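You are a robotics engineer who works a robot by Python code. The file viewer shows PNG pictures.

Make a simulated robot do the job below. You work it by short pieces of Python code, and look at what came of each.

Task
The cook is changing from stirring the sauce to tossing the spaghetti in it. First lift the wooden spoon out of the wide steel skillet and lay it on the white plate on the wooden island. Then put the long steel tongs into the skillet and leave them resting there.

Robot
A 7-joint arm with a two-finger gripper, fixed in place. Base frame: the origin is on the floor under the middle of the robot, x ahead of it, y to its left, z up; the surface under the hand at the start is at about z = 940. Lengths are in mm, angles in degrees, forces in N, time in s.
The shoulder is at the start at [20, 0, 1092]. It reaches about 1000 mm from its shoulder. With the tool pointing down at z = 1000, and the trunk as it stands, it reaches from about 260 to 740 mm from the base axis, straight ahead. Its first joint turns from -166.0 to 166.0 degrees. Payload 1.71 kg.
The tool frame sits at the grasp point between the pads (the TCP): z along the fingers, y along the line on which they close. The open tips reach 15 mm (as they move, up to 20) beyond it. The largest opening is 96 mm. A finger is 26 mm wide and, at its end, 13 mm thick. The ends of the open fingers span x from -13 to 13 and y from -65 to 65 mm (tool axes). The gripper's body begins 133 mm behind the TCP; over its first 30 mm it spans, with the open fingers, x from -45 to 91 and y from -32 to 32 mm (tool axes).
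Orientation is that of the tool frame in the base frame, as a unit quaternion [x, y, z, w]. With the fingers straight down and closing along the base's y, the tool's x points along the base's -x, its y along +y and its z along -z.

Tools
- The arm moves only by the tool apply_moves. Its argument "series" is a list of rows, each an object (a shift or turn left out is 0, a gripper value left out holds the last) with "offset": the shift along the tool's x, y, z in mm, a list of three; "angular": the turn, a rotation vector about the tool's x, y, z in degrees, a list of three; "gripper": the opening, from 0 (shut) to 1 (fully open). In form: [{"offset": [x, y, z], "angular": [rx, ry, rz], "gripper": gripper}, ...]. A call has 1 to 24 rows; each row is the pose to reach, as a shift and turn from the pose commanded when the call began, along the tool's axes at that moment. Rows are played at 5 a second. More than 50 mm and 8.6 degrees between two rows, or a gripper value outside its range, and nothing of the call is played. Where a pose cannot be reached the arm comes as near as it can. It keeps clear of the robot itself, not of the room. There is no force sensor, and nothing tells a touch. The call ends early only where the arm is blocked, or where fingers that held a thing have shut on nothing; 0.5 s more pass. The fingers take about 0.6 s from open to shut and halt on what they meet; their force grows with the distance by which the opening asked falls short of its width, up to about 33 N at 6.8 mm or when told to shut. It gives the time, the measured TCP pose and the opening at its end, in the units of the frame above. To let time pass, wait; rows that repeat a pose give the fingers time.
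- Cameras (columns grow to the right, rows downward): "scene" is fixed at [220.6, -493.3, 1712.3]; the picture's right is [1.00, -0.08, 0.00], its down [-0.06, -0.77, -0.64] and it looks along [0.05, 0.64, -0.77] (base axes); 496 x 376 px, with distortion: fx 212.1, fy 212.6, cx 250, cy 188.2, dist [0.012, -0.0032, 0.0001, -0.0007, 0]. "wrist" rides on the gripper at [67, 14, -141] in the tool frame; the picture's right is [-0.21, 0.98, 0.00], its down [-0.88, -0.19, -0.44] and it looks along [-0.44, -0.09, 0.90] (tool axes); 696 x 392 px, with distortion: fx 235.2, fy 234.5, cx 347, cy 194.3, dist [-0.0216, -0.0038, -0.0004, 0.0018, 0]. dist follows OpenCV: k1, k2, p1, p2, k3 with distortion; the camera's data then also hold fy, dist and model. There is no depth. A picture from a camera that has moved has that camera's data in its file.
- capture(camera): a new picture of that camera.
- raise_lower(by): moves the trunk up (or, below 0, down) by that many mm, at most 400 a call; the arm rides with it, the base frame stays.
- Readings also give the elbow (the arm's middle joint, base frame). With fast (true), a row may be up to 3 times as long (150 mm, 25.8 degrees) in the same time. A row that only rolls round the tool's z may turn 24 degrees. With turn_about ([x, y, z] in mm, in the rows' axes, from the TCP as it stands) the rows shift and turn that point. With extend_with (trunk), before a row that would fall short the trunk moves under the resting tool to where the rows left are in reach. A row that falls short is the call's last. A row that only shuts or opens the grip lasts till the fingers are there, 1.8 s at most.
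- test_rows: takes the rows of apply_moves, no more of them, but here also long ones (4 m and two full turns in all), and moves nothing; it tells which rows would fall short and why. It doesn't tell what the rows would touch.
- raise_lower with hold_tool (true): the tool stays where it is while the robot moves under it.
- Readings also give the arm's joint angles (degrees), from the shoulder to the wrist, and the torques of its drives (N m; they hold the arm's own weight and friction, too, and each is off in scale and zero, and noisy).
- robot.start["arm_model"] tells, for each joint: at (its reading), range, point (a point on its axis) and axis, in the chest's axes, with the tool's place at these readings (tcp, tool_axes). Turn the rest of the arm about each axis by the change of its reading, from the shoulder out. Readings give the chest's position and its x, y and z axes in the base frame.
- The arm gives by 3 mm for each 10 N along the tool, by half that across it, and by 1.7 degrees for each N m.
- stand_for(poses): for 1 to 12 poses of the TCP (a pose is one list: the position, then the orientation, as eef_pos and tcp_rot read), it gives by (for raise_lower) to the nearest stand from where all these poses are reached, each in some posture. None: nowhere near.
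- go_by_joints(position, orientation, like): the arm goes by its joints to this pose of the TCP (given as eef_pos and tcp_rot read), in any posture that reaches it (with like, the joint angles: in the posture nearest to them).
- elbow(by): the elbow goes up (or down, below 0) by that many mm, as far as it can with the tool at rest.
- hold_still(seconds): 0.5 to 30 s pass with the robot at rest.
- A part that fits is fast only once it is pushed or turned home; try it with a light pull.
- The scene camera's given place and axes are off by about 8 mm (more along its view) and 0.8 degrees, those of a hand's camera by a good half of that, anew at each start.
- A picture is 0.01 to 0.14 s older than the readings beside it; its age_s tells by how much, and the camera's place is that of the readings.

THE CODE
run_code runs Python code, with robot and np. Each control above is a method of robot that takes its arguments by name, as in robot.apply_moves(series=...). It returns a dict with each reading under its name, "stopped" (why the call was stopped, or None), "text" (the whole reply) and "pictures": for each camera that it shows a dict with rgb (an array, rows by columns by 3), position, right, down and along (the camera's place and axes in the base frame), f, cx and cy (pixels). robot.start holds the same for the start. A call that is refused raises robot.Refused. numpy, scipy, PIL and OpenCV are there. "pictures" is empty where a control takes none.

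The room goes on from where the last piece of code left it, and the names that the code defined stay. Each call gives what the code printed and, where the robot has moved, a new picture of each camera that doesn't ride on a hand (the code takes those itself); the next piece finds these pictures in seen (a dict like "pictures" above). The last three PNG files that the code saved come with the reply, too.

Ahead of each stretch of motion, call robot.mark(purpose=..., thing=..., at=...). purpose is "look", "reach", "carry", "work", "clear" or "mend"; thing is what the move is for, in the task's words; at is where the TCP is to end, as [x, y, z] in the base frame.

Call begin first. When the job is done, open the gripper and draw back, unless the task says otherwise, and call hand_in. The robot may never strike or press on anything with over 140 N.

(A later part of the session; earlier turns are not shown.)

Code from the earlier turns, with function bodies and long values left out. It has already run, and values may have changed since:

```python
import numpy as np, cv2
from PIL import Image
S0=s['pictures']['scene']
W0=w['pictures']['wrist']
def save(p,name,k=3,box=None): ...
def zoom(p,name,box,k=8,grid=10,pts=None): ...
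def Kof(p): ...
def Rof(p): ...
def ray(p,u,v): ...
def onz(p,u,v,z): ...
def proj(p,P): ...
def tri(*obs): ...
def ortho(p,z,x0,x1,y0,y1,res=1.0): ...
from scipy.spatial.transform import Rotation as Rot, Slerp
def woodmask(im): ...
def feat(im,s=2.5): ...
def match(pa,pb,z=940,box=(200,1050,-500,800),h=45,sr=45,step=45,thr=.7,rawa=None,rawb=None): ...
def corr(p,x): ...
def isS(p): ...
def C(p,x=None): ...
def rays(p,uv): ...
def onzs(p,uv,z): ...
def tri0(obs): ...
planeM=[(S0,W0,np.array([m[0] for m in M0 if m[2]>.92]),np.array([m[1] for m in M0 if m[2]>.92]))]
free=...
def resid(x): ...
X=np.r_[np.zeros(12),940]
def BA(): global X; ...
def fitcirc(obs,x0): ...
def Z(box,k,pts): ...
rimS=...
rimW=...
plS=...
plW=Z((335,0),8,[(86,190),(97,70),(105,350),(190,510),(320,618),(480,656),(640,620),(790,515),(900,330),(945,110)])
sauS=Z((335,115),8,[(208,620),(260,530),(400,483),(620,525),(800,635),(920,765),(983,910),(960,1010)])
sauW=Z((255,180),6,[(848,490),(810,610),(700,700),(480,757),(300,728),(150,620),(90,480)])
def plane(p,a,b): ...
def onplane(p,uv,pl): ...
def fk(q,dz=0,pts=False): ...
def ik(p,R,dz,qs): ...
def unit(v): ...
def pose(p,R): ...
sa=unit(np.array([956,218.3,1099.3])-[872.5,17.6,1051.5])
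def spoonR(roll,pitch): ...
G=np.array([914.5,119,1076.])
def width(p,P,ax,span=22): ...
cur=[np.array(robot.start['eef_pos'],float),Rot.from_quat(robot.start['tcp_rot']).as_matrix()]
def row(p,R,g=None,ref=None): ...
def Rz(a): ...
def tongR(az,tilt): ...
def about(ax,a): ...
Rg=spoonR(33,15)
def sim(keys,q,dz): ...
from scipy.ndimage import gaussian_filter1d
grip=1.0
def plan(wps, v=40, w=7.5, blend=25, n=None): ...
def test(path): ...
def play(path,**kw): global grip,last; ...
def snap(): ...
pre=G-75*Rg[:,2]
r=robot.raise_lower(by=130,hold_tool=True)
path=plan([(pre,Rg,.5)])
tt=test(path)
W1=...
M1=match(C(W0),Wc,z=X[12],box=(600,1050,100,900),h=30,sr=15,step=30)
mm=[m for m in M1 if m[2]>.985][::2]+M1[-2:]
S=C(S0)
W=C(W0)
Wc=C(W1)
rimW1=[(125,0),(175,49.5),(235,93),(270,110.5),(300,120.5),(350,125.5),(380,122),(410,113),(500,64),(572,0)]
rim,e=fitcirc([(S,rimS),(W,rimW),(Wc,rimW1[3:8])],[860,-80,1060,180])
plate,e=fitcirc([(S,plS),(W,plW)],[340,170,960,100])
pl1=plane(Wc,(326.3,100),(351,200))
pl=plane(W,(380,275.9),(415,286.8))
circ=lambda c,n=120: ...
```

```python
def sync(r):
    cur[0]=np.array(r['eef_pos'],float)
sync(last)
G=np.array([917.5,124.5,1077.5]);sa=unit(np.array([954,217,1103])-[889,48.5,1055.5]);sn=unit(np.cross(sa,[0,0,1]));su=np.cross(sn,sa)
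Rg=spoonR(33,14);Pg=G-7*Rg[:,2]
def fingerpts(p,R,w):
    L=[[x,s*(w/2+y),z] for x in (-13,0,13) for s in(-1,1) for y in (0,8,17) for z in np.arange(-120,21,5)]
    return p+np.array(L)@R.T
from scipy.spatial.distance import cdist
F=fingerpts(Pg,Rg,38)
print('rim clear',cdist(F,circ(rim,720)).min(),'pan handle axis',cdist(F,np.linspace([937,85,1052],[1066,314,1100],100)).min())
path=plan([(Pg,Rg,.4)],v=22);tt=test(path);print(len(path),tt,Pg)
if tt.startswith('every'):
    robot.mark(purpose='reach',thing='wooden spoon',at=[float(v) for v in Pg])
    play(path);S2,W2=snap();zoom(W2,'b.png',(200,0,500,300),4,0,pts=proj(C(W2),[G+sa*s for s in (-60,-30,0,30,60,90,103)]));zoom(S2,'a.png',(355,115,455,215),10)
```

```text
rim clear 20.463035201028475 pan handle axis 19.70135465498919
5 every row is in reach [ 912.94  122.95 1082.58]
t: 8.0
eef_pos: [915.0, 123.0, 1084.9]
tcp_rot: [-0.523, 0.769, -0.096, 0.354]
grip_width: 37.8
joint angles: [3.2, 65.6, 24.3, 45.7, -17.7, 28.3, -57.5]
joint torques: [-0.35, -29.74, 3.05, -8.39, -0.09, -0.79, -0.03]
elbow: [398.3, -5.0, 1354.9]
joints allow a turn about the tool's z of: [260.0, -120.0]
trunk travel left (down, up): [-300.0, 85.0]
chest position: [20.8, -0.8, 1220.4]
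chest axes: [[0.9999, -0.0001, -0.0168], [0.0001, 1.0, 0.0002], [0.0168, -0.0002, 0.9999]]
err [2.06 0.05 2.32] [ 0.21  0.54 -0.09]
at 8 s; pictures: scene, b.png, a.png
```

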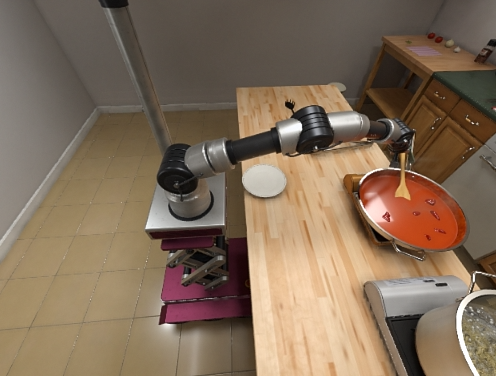

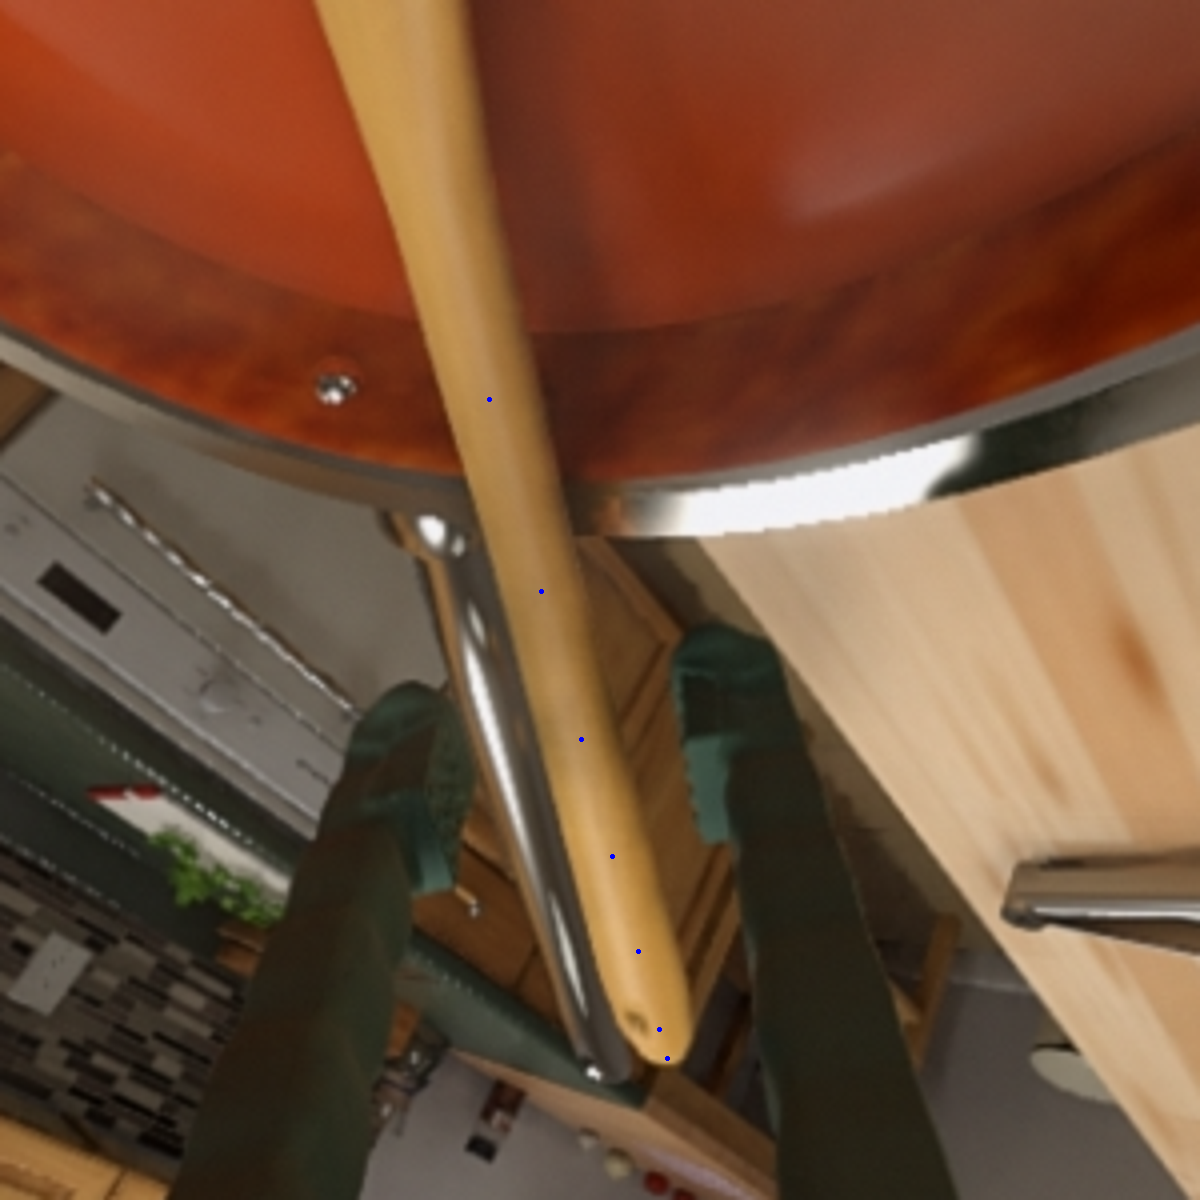

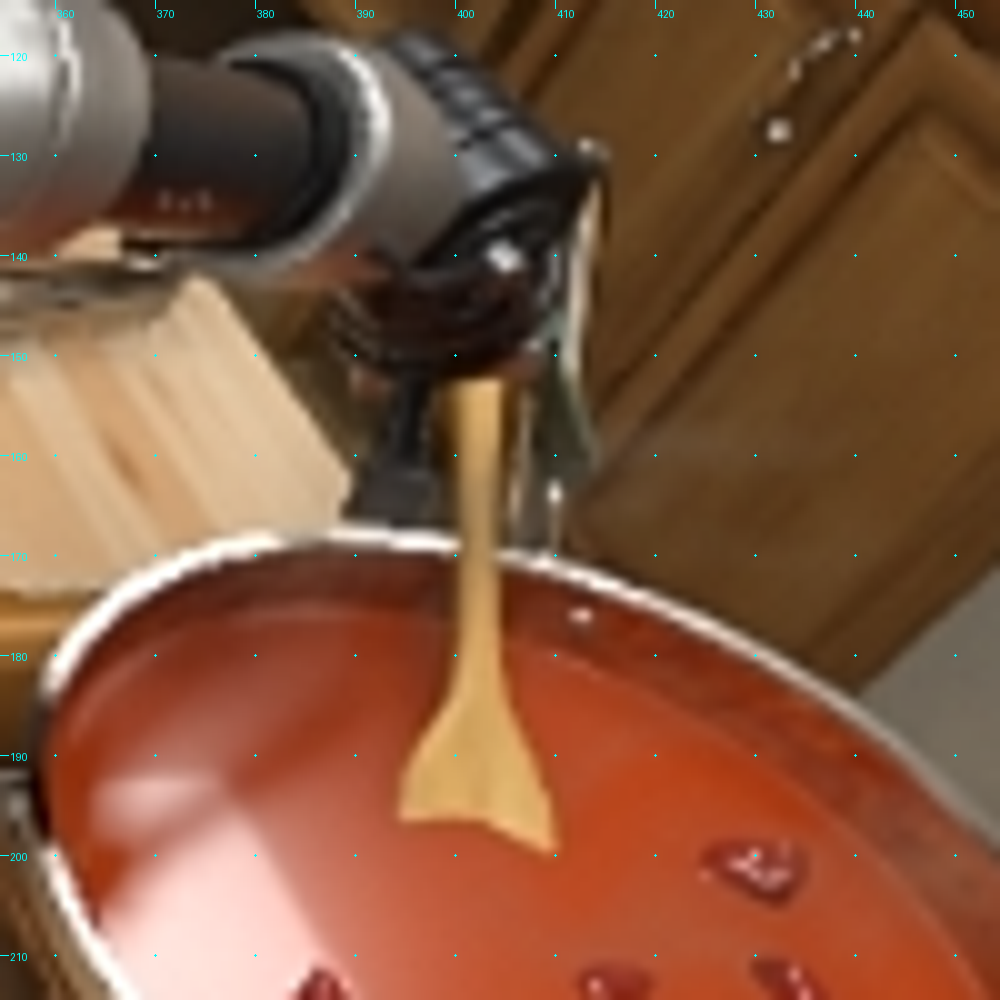

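```python
cur[0]=Pg+[2.38,.2,2.07]
h=tri((C(W1),352.3,221.3),(C(W2),*Z((200,0),4,[(637,1022)])[0]));print('hole',h)
e=tri((C(W1),358,231.3),(C(W2),*Z((200,0),4,[(668,1066)])[0]));print('end',e)
print('rivet',tri((C(W1),299.5,101),(C(W2),*Z((200,0),4,[(336,388)])[0])))
for P in (h[0],e[0]): print((P-G)@sa,(P-G)@sn,(P-G)@su)
if abs((e[0]-G)@su)<7:
    play([(Pg+[.7,0,.7],Rg,.25),(Pg+[.7,0,.7],Rg,.12),(Pg+[.7,0,.7],Rg,0)])
    S3,W3=snap();zoom(W3,'b.png',(200,0,500,300),4,0,pts=proj(C(W3),[G+sa*s for s in (-60,-30,0,30,60,90,103)]));zoom(S3,'a.png',(355,115,455,215),10)
```

```text
hole (array([ 944.7,  193.6, 1103.6]), [0.0, 0.0])
end (array([ 945.8,  209.8, 1107.4]), [0.2, 0.2])
rivet (array([ 951.8,   63.7, 1041.8]), [0.8, 0.8])
78.45533196080514 0.5077450106330992 6.353194623497971
94.42206915511363 -4.296453009822514 6.083037728087285
t: 10.2
eef_pos: [911.8, 121.3, 1082.1]
tcp_rot: [-0.524, 0.768, -0.101, 0.355]
grip_width: 10.0
joint angles: [3.1, 65.2, 23.7, 47.0, -18.0, 27.1, -57.0]
joint torques: [-0.22, -28.88, 2.7, -7.92, 0.08, -0.62, -0.04]
elbow: [400.6, -5.6, 1353.2]
joints allow a turn about the tool's z of: [260.0, -120.0]
trunk travel left (down, up): [-300.0, 85.0]
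chest position: [20.8, -0.6, 1220.4]
chest axes: [[0.9999, -0.0001, -0.0168], [0.0001, 1.0, 0.0], [0.0168, 0.0, 0.9999]]
err [-1.84 -1.65 -1.18] [-0.23  0.12 -0.14]
at 10 s; pictures: scene, b.png, a.png
```

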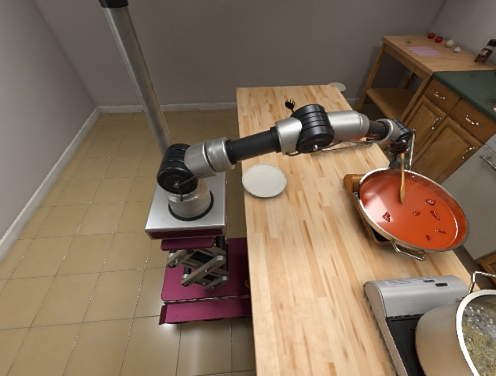

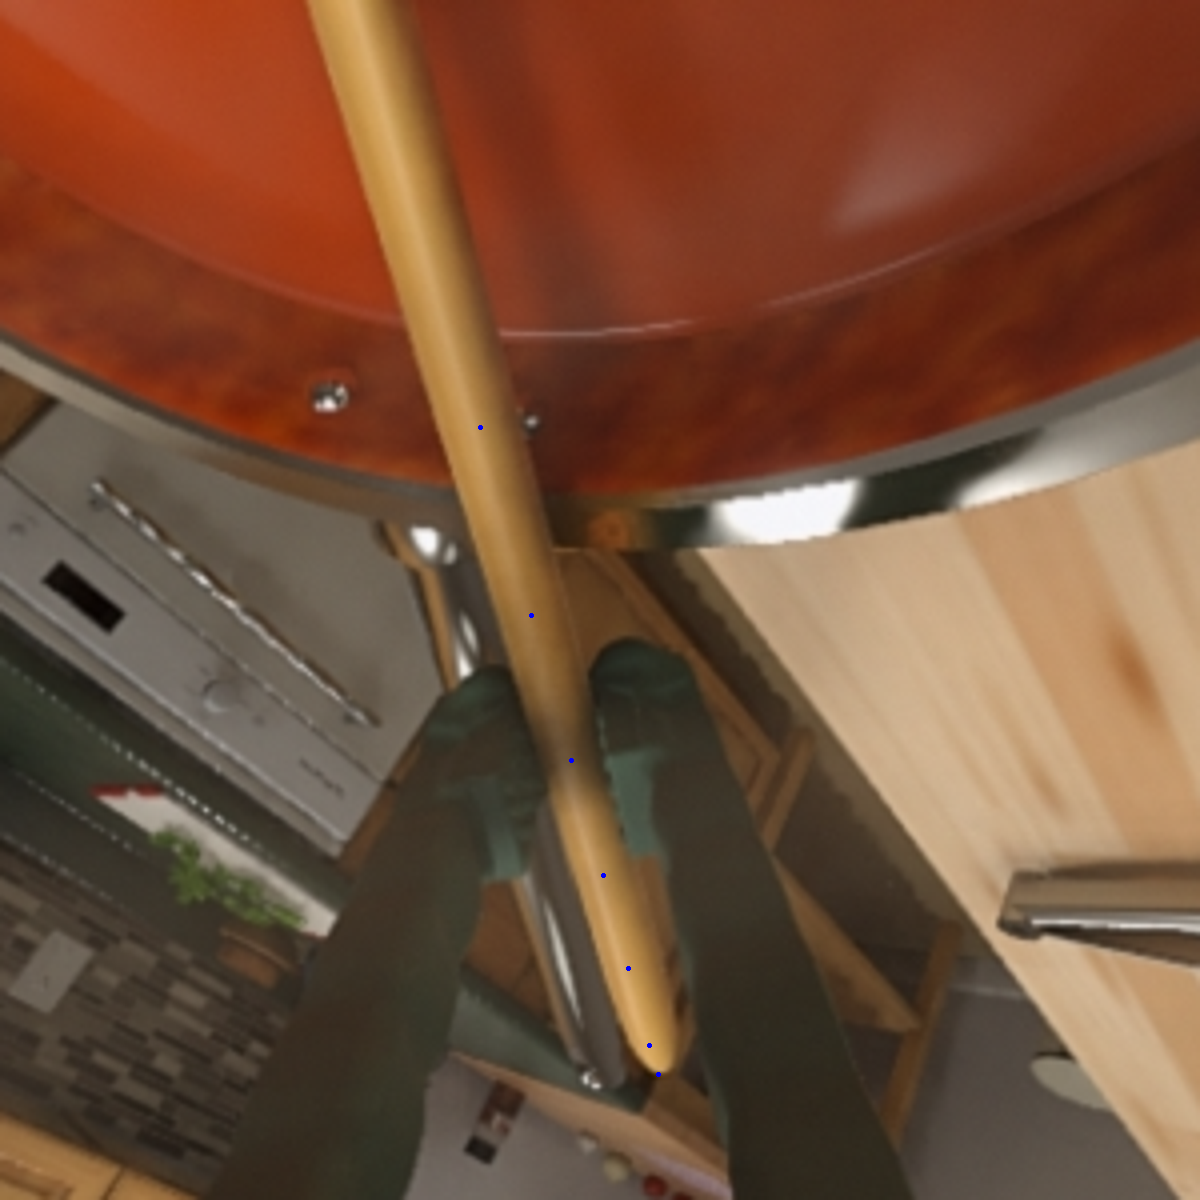

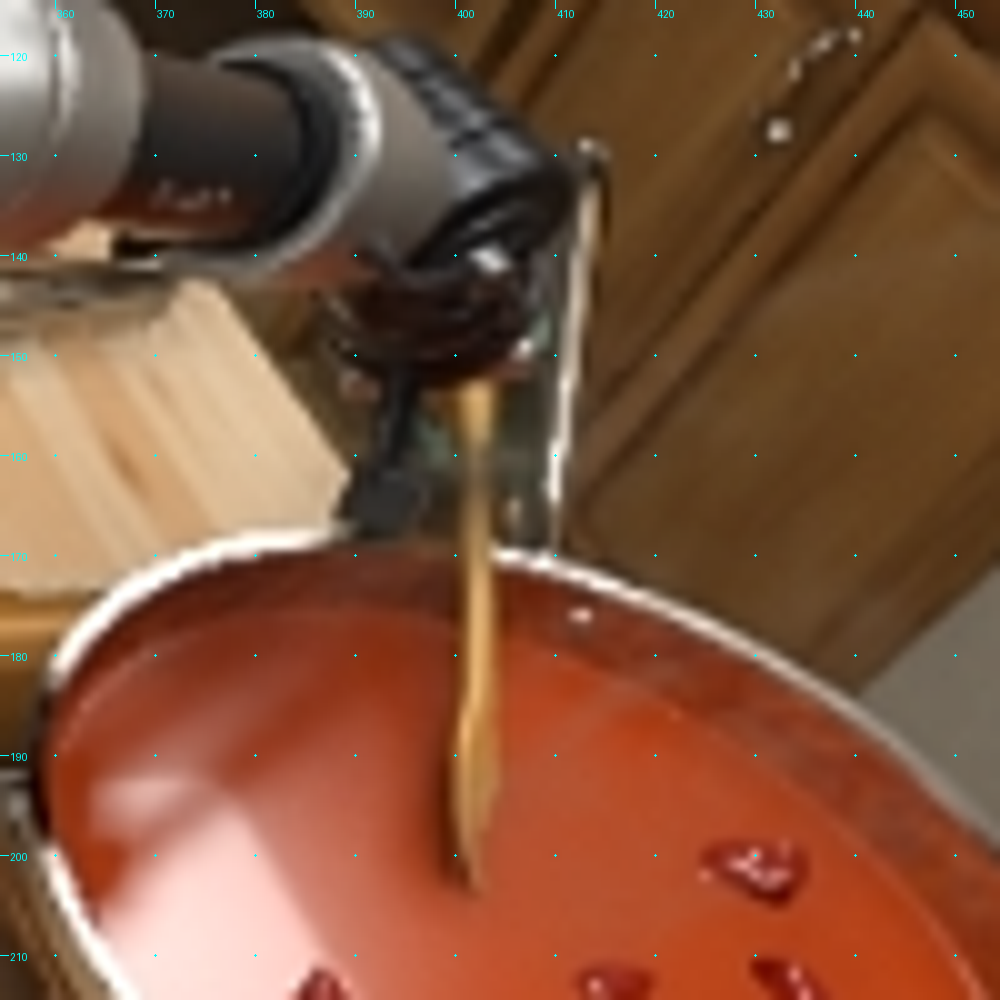

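```python
Pl=cur[0]+[-25,0,100]
path=plan([(Pl,Rg,0)],v=25);tt=test(path);print(len(path),tt)
if tt.startswith('every'):
    robot.mark(purpose='carry',thing='wooden spoon',at=[float(v) for v in Pl])
    r4=play(path);S4,W4=snap();save(W4,'b.png',2);zoom(S4,'a.png',(355,95,475,235),9)
```

```text
6 every row is in reach
t: 11.7
eef_pos: [887.6, 122.0, 1183.5]
tcp_rot: [-0.525, 0.768, -0.1, 0.353]
grip_width: 10.0
joint angles: [4.1, 55.0, 24.6, 51.3, -16.7, 33.3, -55.8]
joint torques: [-0.63, -27.77, 2.84, -9.11, 0.0, -0.75, -0.26]
elbow: [369.5, -11.2, 1424.2]
joints allow a turn about the tool's z of: [260.0, -130.0]
trunk travel left (down, up): [-300.0, 85.0]
chest position: [20.7, -0.6, 1220.4]
chest axes: [[0.9999, -0.0001, -0.0167], [0.0001, 1.0, 0.0], [0.0167, 0.0, 0.9999]]
err [-1.04 -0.95  0.22] [-0.3   0.37 -0.03]
at 12 s; pictures: scene, b.png, a.png
```

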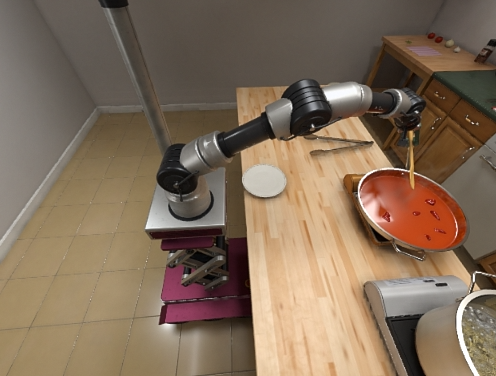

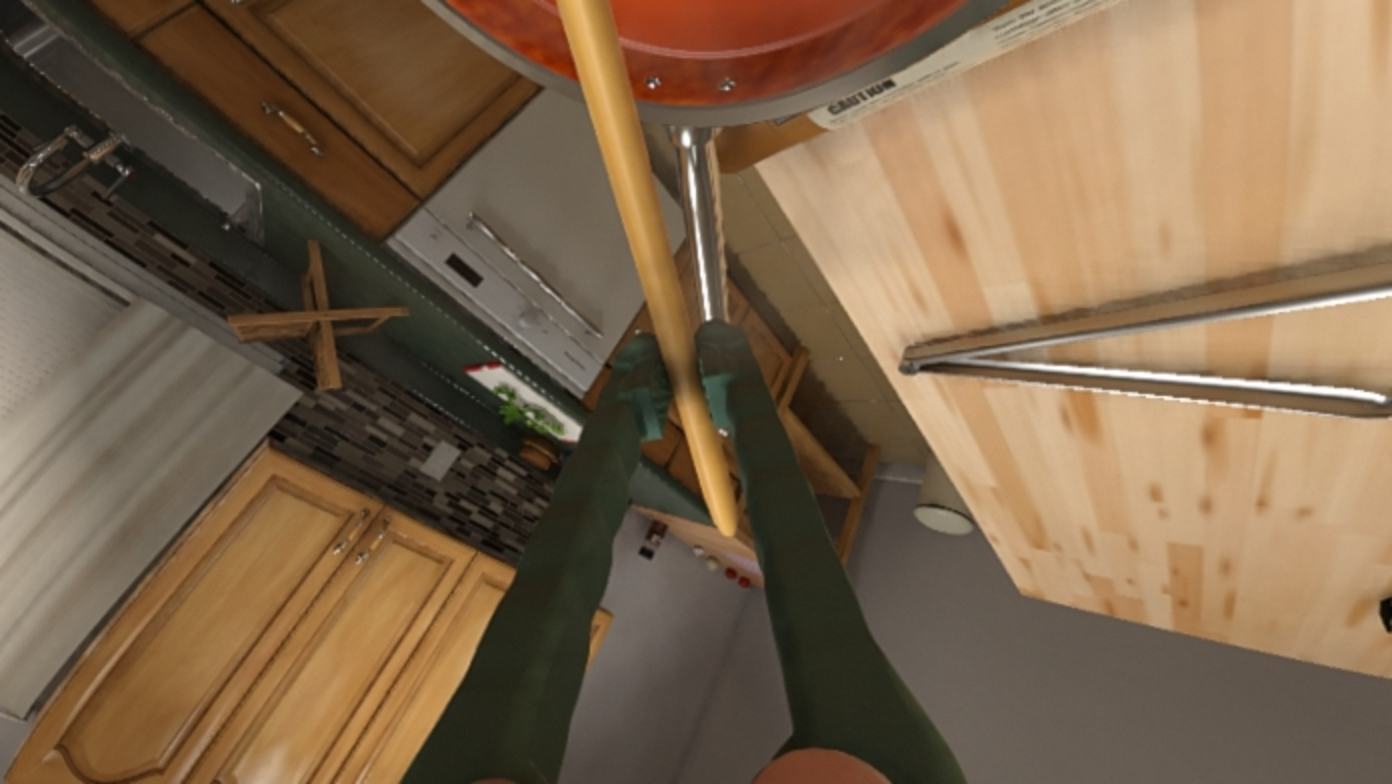

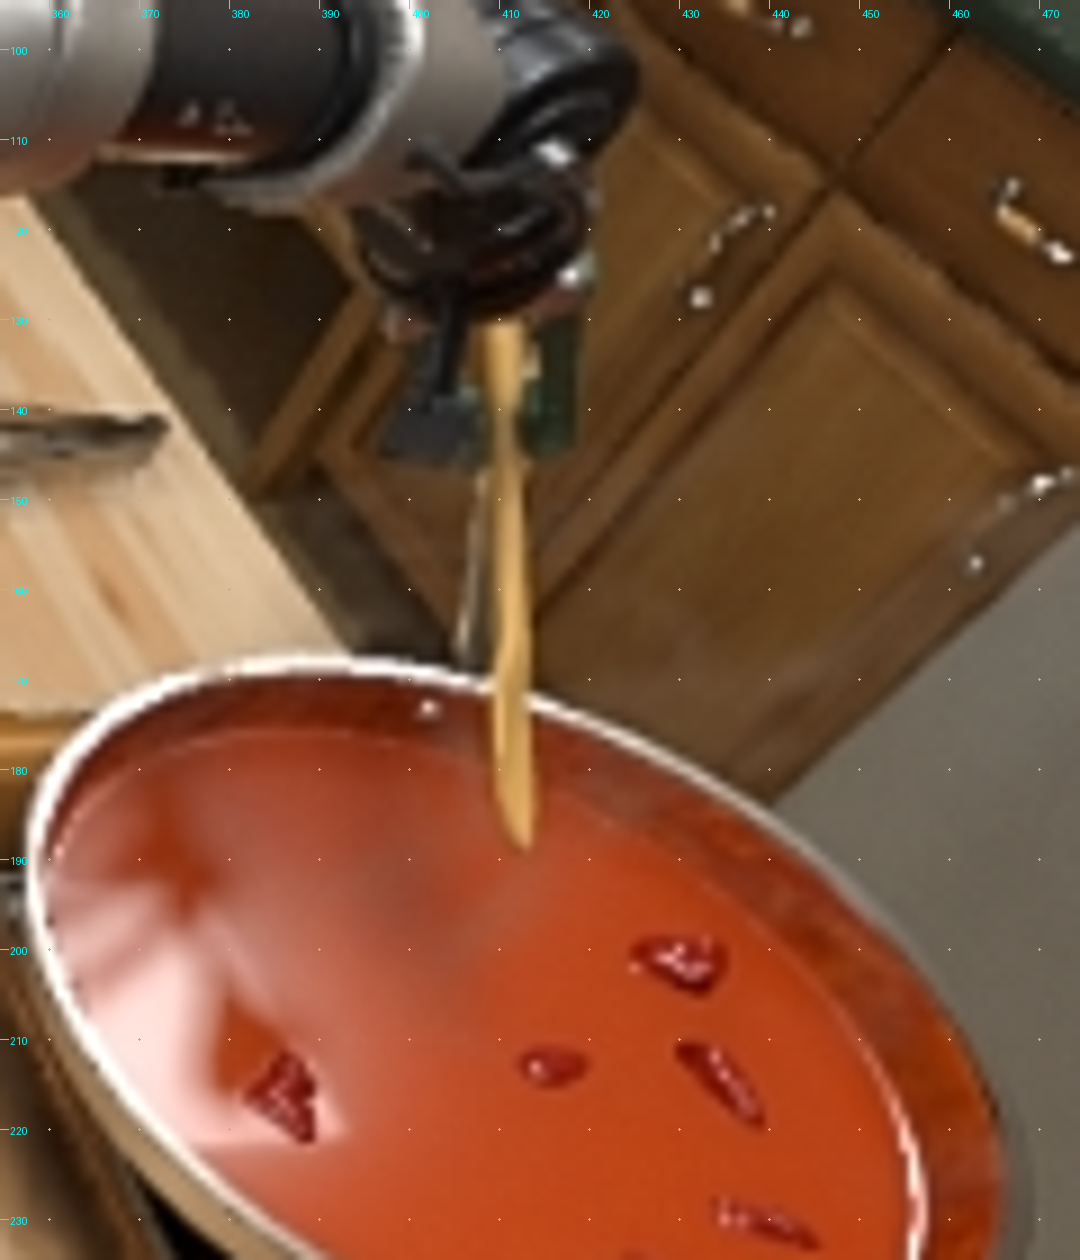

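```python
def spoonPose(az,slope,roll,pitch=14):
    a=Rz(az)@np.array([np.cos(np.radians(slope)),0,np.sin(np.radians(slope))]);n=unit(np.cross(a,[0,0,1]));u=np.cross(n,a)
    r,pp=np.radians([roll,pitch]);z0=-u*np.cos(r)+n*np.sin(r);z=z0*np.cos(pp)+a*np.sin(pp);x=-a*np.cos(pp)+z0*np.sin(pp)
    return np.array([x,np.cross(z,x),z]).T
def meas(r): return np.array(r['eef_pos'],float),Rot.from_quat(r['tcp_rot']).as_matrix()
p4,R4=meas(r4);aT=Rg.T@sa
for s in (0,-180,-200,-210,-220): print(s,proj(C(S4),p4+R4@(np.array([0,0,7])+aT*s)))
Rp=spoonPose(70,0,45)
Ph=np.array([plate[0]+118*np.cos(np.radians(70)),plate[1]+118*np.sin(np.radians(70)),1025])
path=plan([([700,190,1175],spoonPose(69,6,38),0),([470,262,1100],spoonPose(70,1,44),0),(Ph,Rp,0)],v=36,blend=50);tt=test(path);print(len(path),tt,Ph)
sim([('a',cur[0],cur[1]),('h',Ph,Rp),('d',Ph-[0,0,55],Rp)],np.array(r4['joint angles']),129)
if tt.startswith('every'):
    robot.mark(purpose='carry',thing='wooden spoon',at=[float(v) for v in Ph])
    r5=play(path);S5,W5=snap();save(W5,'b.png',2);zoom(S5,'a.png',(200,100,320,210),10)
```

```text
0 [[410.77 141.95]]
-180 [[411.59 182.25]]
-200 [[411.7  187.21]]
-210 [[411.75 189.72]]
-220 [[411.81 192.27]]
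18 every row is in reach [ 380.3   281.18 1025.  ]
h [-103.   46.  -50.  141.   35.  -18.  -42.] 0.0 elbow [   2.  307. 1481.]
d [-96.  53. -41. 140.  34. -25. -36.] 0.0 elbow [  30.  341. 1438.]
t: 17.6
eef_pos: [380.1, 282.7, 1024.1]
tcp_rot: [-0.561, 0.728, -0.246, 0.309]
grip_width: 10.0
joint angles: [-93.7, 40.2, -38.0, 141.3, 53.5, -24.7, -62.7]
joint torques: [-1.02, -16.6, -4.69, -2.77, 0.12, -0.74, -0.16]
elbow: [24.8, 283.7, 1511.1]
joints allow a turn about the tool's z of: [260.0, 0.0]
trunk travel left (down, up): [-300.0, 85.0]
chest position: [20.3, -0.9, 1221.8]
chest axes: [[0.9999, 0.0, -0.0165], [0.0, 1.0, -0.0001], [0.0165, 0.0001, 0.9999]]
err [-0.2   1.52 -0.9 ] [ 0.19  0.16 -0.51]
at 18 s; pictures: scene, b.png, a.png
```

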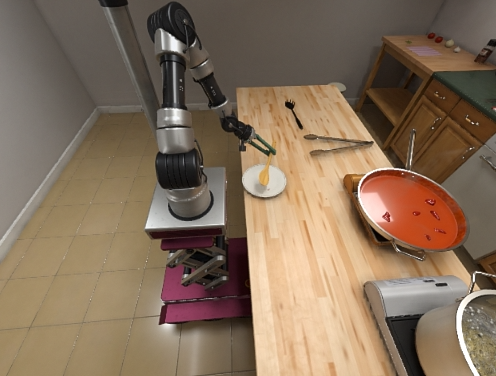

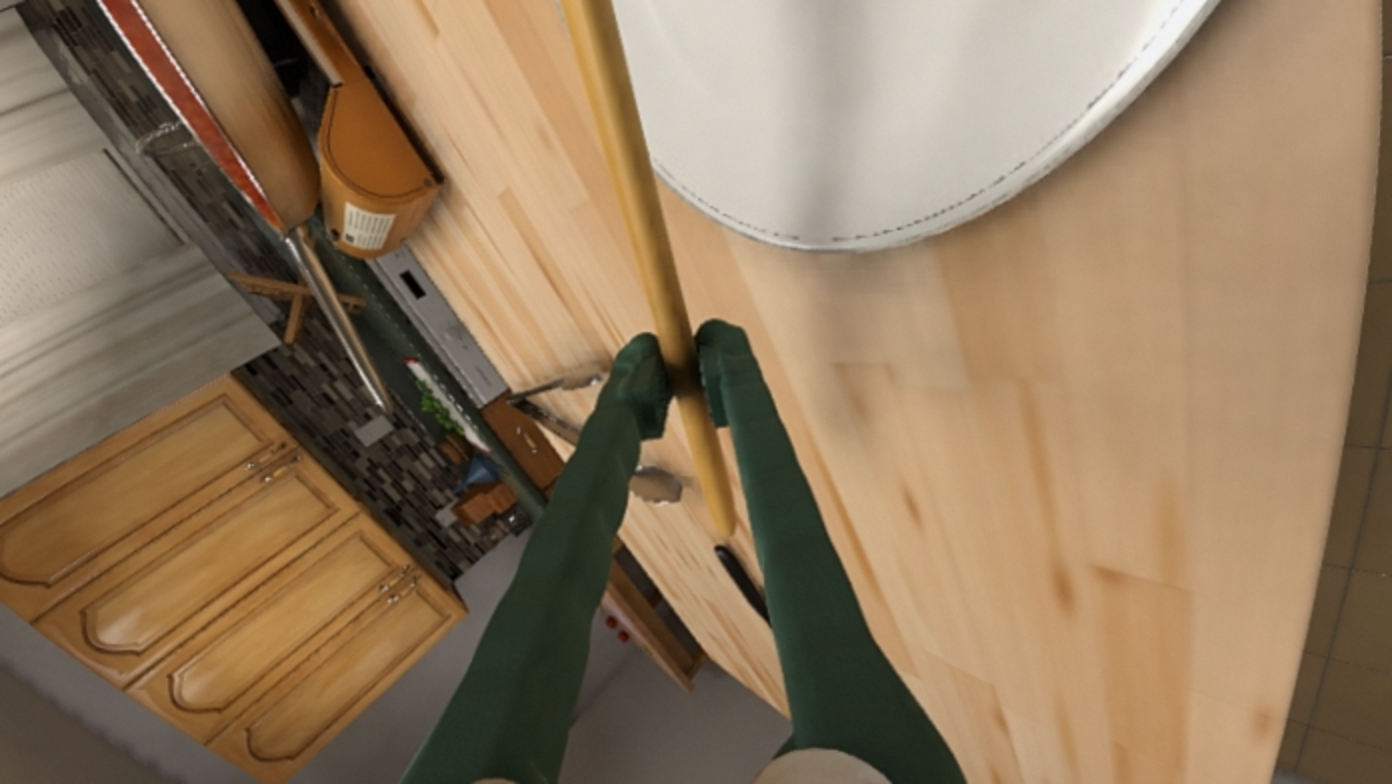

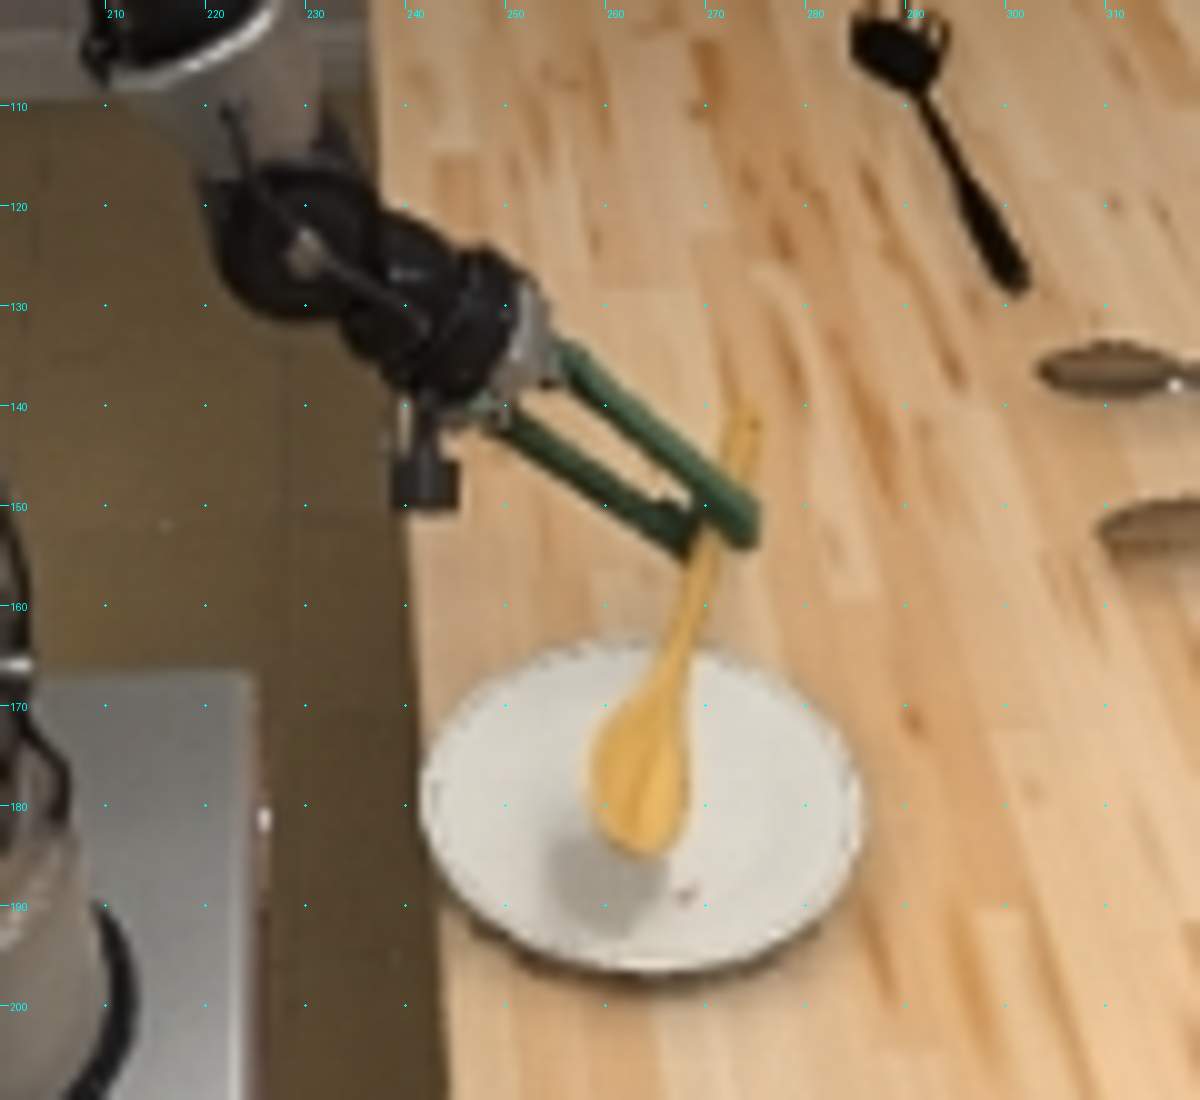

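```python
def intool(p,r):
    P,R=meas(r);q=C(p);q['position']=R.T@(q['position']-P)
    for k in('right','down','along'):q[k]=R.T@q[k]
    return q
T4=intool(S4,r4);T5=intool(S5,r5)
tip=tri((T4,412.8,188.8),(T5,263.6,185.2));print('tip',tip,'expected',np.array([0,0,7])+aT*-206)
ply=(np.array([0,-3,0.]),np.array([0,1.,0]))
out=Z((200,100),10,[(640,857),(610,838),(588,780),(600,735),(640,695),(688,700),(690,780),(678,838),(745,400),(690,595)])
p5,R5=meas(r5)
for uv in out:
    q=onplane(T5,uv,ply);print(q,p5+R5@q)
rimP5=Z((0,0),2,[(660,181),(740,236),(830,252),(920,238),(1020,196),(1120,115),(1210,12)])
plate,e=fitcirc([(S,plS),(W,plW),(C(W5),rimP5)],[340,170,960,100]);print('plate',plate,e)
d=np.abs(cv2.GaussianBlur(S5['rgb'].astype('f4')-S0['rgb'].astype('f4'),(0,0),.7)).max(-1)
Image.fromarray(np.clip(d*8,0,255).astype('u1')).crop((220,100,480,280)).resize((1300,900)).save('a.png')
zoom(S5,'b.png',(230,140,400,260),8,0)
```

```text
tip (array([197.5,  -1.1, -24.8]), [2.2, 2.2]) expected [199.88   0.   -42.84]
[202.04  -3.   -27.83] [ 325.5    86.66 1010.26]
[201.67  -3.   -46.28] [ 312.19   87.23 1023.02]
[181.06  -3.   -62.13] [ 304.4   107.37 1037.51]
[156.2   -3.   -57.96] [ 311.91  131.39 1038.96]
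[123.71  -3.   -36.65] [ 333.22  162.59 1029.94]
[109.76  -3.    -6.55] [ 357.56  175.76 1011.65]
[149.73  -3.    -1.3 ] [ 354.17  137.   1001.09]
[181.94  -3.    -5.94] [345.01 105.87 998.68]
[-85.13  -3.    16.89] [ 409.68  364.18 1029.38]
[ 53.31  -3.   -10.73] [ 364.71  230.46 1024.33]
plate [339.88 170.6  954.3  104.09] 1.1051556620445215
at 18 s; pictures: a.png, b.png
```

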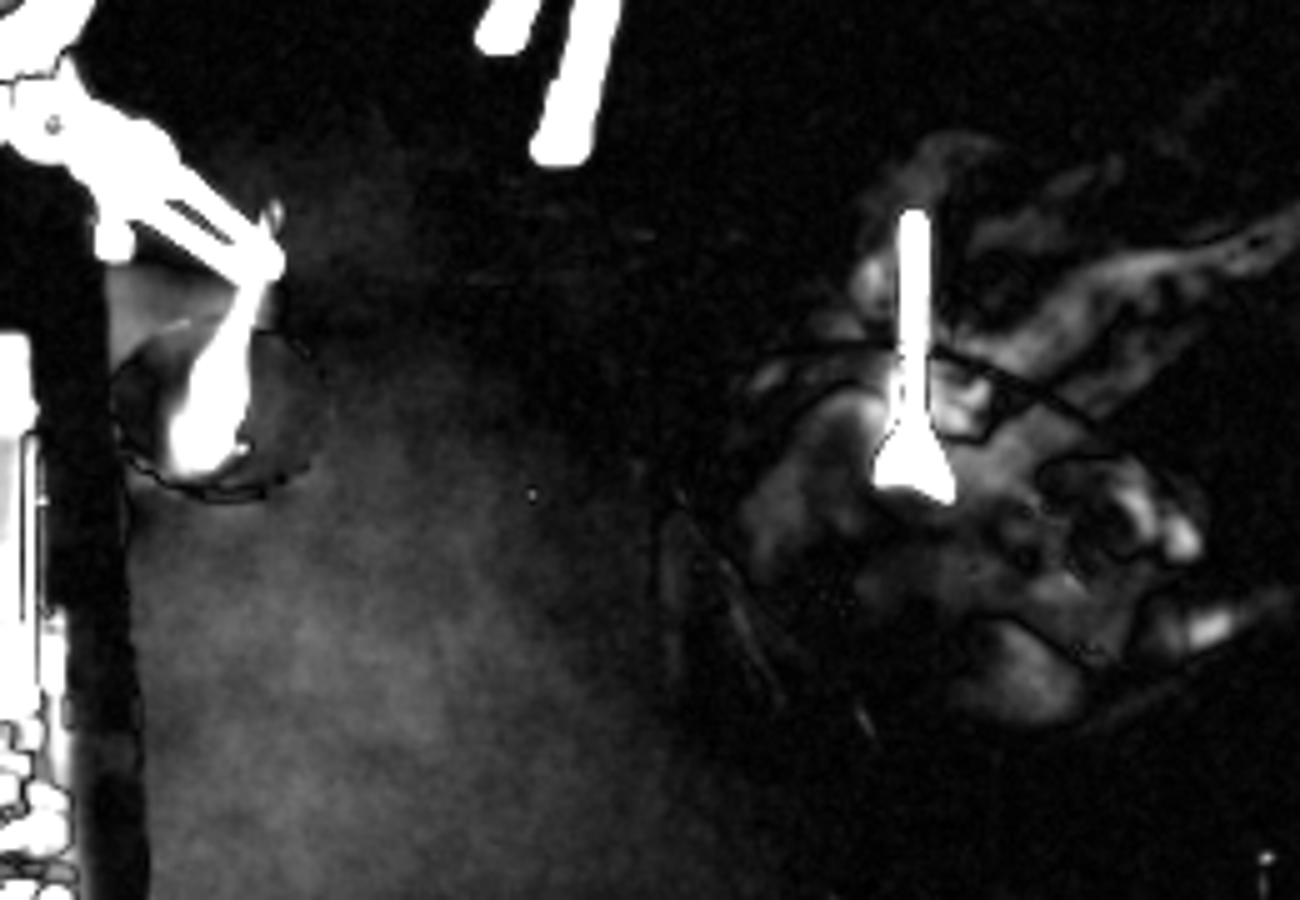

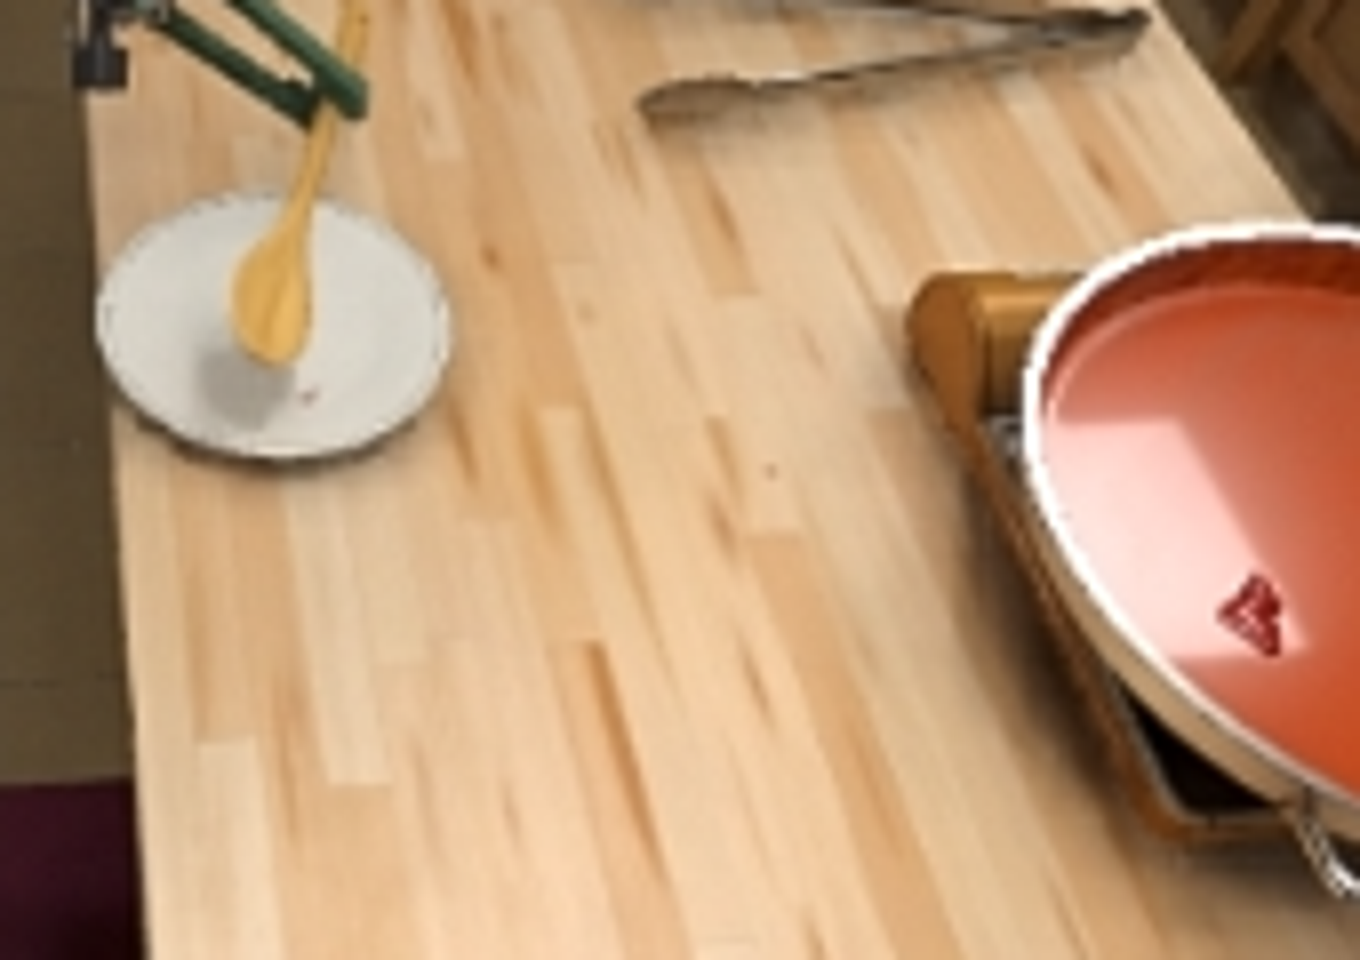

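```python
def tippts(p,R,w):
    L=[[x,s*(w/2+y),z] for x in (-13,0,13) for s in(-1,1) for z in np.arange(-60,21,4) for y in (0,7,13+min(4,(20-z)/2)) ]
    return p+np.array(L)@R.T
Rd=spoonPose(70,.8,46);Pd=np.array([379.5,287,972.5])
F=tippts(Pd,Rd,10);print('low',F[:,2].min(),'rim',cdist(F,circ(plate,720)).min(),'bowl',Pd+Rd@[182,-3,-6],'tip',Pd+Rd@[202,-3,-30],'body',Pd+Rd@[91,32,-133])
path=plan([(Pd,Rd,0)],v=14);tt=test(path);print(len(path),tt)
if tt.startswith('every'):
    robot.mark(purpose='carry',thing='wooden spoon',at=[float(v) for v in Pd])
    r6=play(path);S6,W6=snap();save(W6,'b.png',2);zoom(S6,'a.png',(215,120,305,205),13)
```

```text
low 943.7809402056048 rim 7.509604516938985 bowl [346.51 109.92 945.63] tip [325.36  90.6  958.1 ] body [ 244.82  207.07 1022.15]
6 every row is in reach
t: 19.1
eef_pos: [380.1, 287.3, 971.1]
tcp_rot: [-0.56, 0.723, -0.25, 0.318]
grip_width: 10.0
joint angles: [-88.2, 48.5, -29.4, 139.5, 49.7, -32.0, -53.1]
joint torques: [-0.87, -17.33, -3.94, -1.29, -0.04, -0.73, -0.11]
elbow: [48.3, 322.8, 1465.1]
joints allow a turn about the tool's z of: [290.0, -10.0]
trunk travel left (down, up): [-300.0, 85.0]
chest position: [20.6, -1.1, 1221.8]
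chest axes: [[0.9999, 0.0, -0.0167], [0.0, 1.0, 0.0001], [0.0167, -0.0001, 0.9999]]
err [ 0.6  0.3 -1.4] [-0.07  0.17 -0.15]
at 19 s; pictures: scene, b.png, a.png
```

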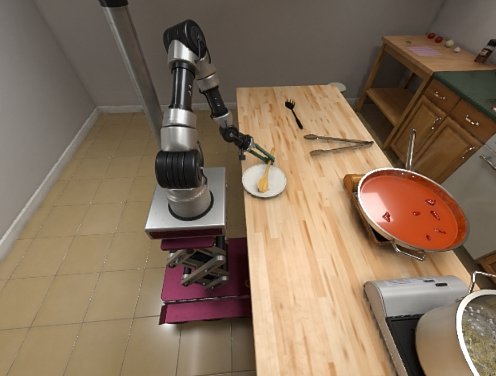

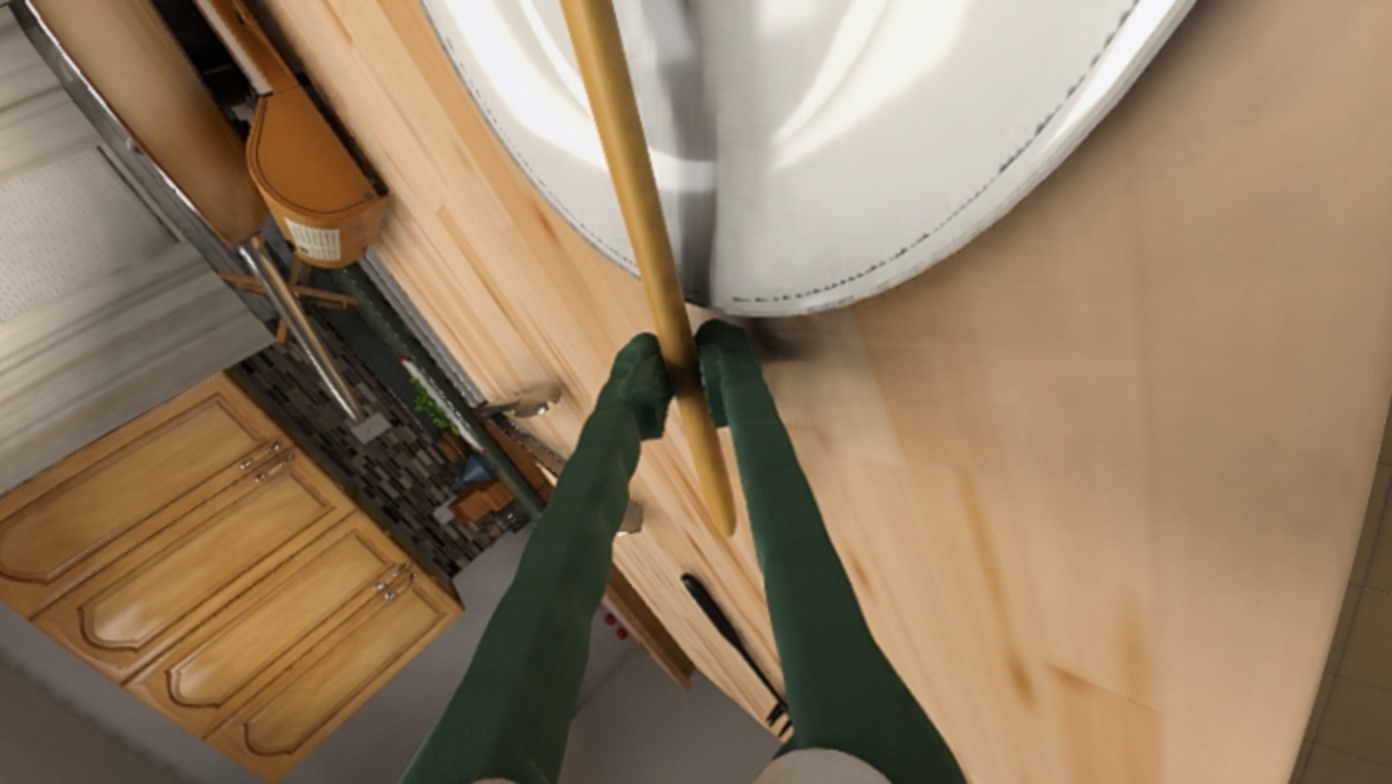

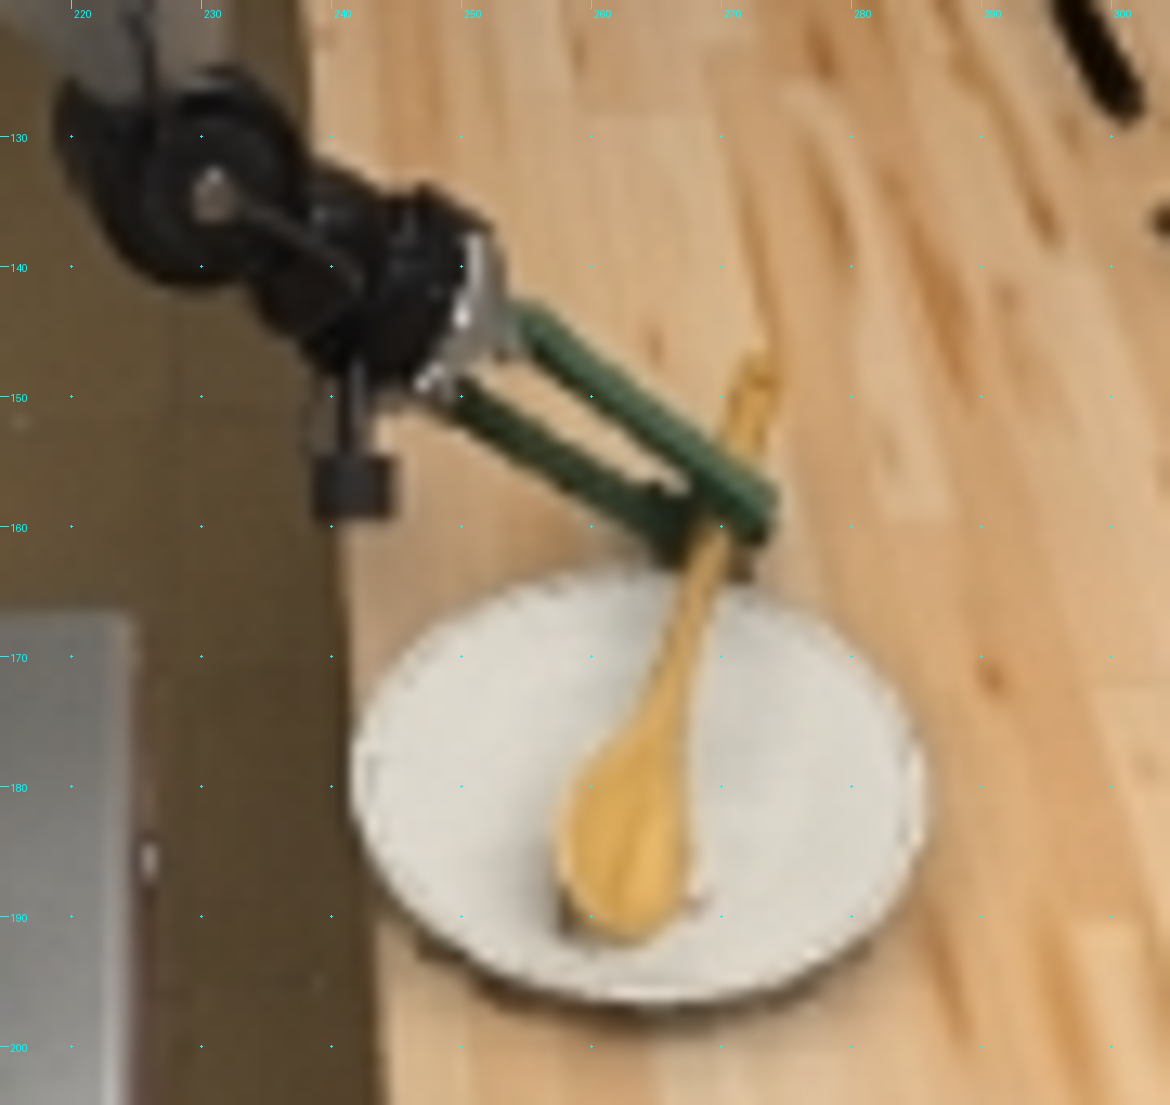

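```python
path=[]
for w,roll in ((13,45),(17,43),(22,40),(28,37),(35,34),(42,31)):
    R=spoonPose(70,.8,roll);P=Pd.copy();P[2]+=943.8-tippts(P,R,w)[:,2].min();path.append((P,R,w/96));print(P,cdist(tippts(P,R,w),circ(plate,720)).min())
tt=test(path);print(tt)
if tt.startswith('every'):
    robot.mark(purpose='clear',thing='wooden spoon',at=[float(v) for v in path[-1][0]])
    r7=play(path);S7,W7=snap();save(W7,'b.png',2);zoom(S7,'a.png',(215,120,305,205),13)
```

```text
[379.5  287.   973.64] 7.794335933407645
[379.5  287.   975.06] 8.19229565285638
[379.5  287.   976.61] 8.853860993924718
[379.5  287.   978.16] 9.487834867292065
[379.5  287.   979.66] 10.035972513927172
[379.5  287.   980.75] 10.580197994935537
every row is in reach
t: 22.2
eef_pos: [377.9, 288.1, 979.2]
tcp_rot: [-0.57, 0.767, -0.147, 0.253]
grip_width: 42.2
joint angles: [-75.0, 38.0, -24.3, 139.2, 36.1, -21.0, -51.6]
joint torques: [-0.19, -17.7, -2.77, -3.02, -0.04, -0.54, -0.12]
elbow: [106.4, 260.2, 1519.8]
joints allow a turn about the tool's z of: [300.0, -110.0]
trunk travel left (down, up): [-300.0, 85.0]
chest position: [20.3, -1.0, 1221.8]
chest axes: [[0.9999, 0.0, -0.0165], [0.0, 1.0, 0.0], [0.0165, 0.0, 0.9999]]
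err [-1.6   1.1  -1.55] [ 0.    0.03 -0.44]
at 22 s; pictures: scene, b.png, a.png
```

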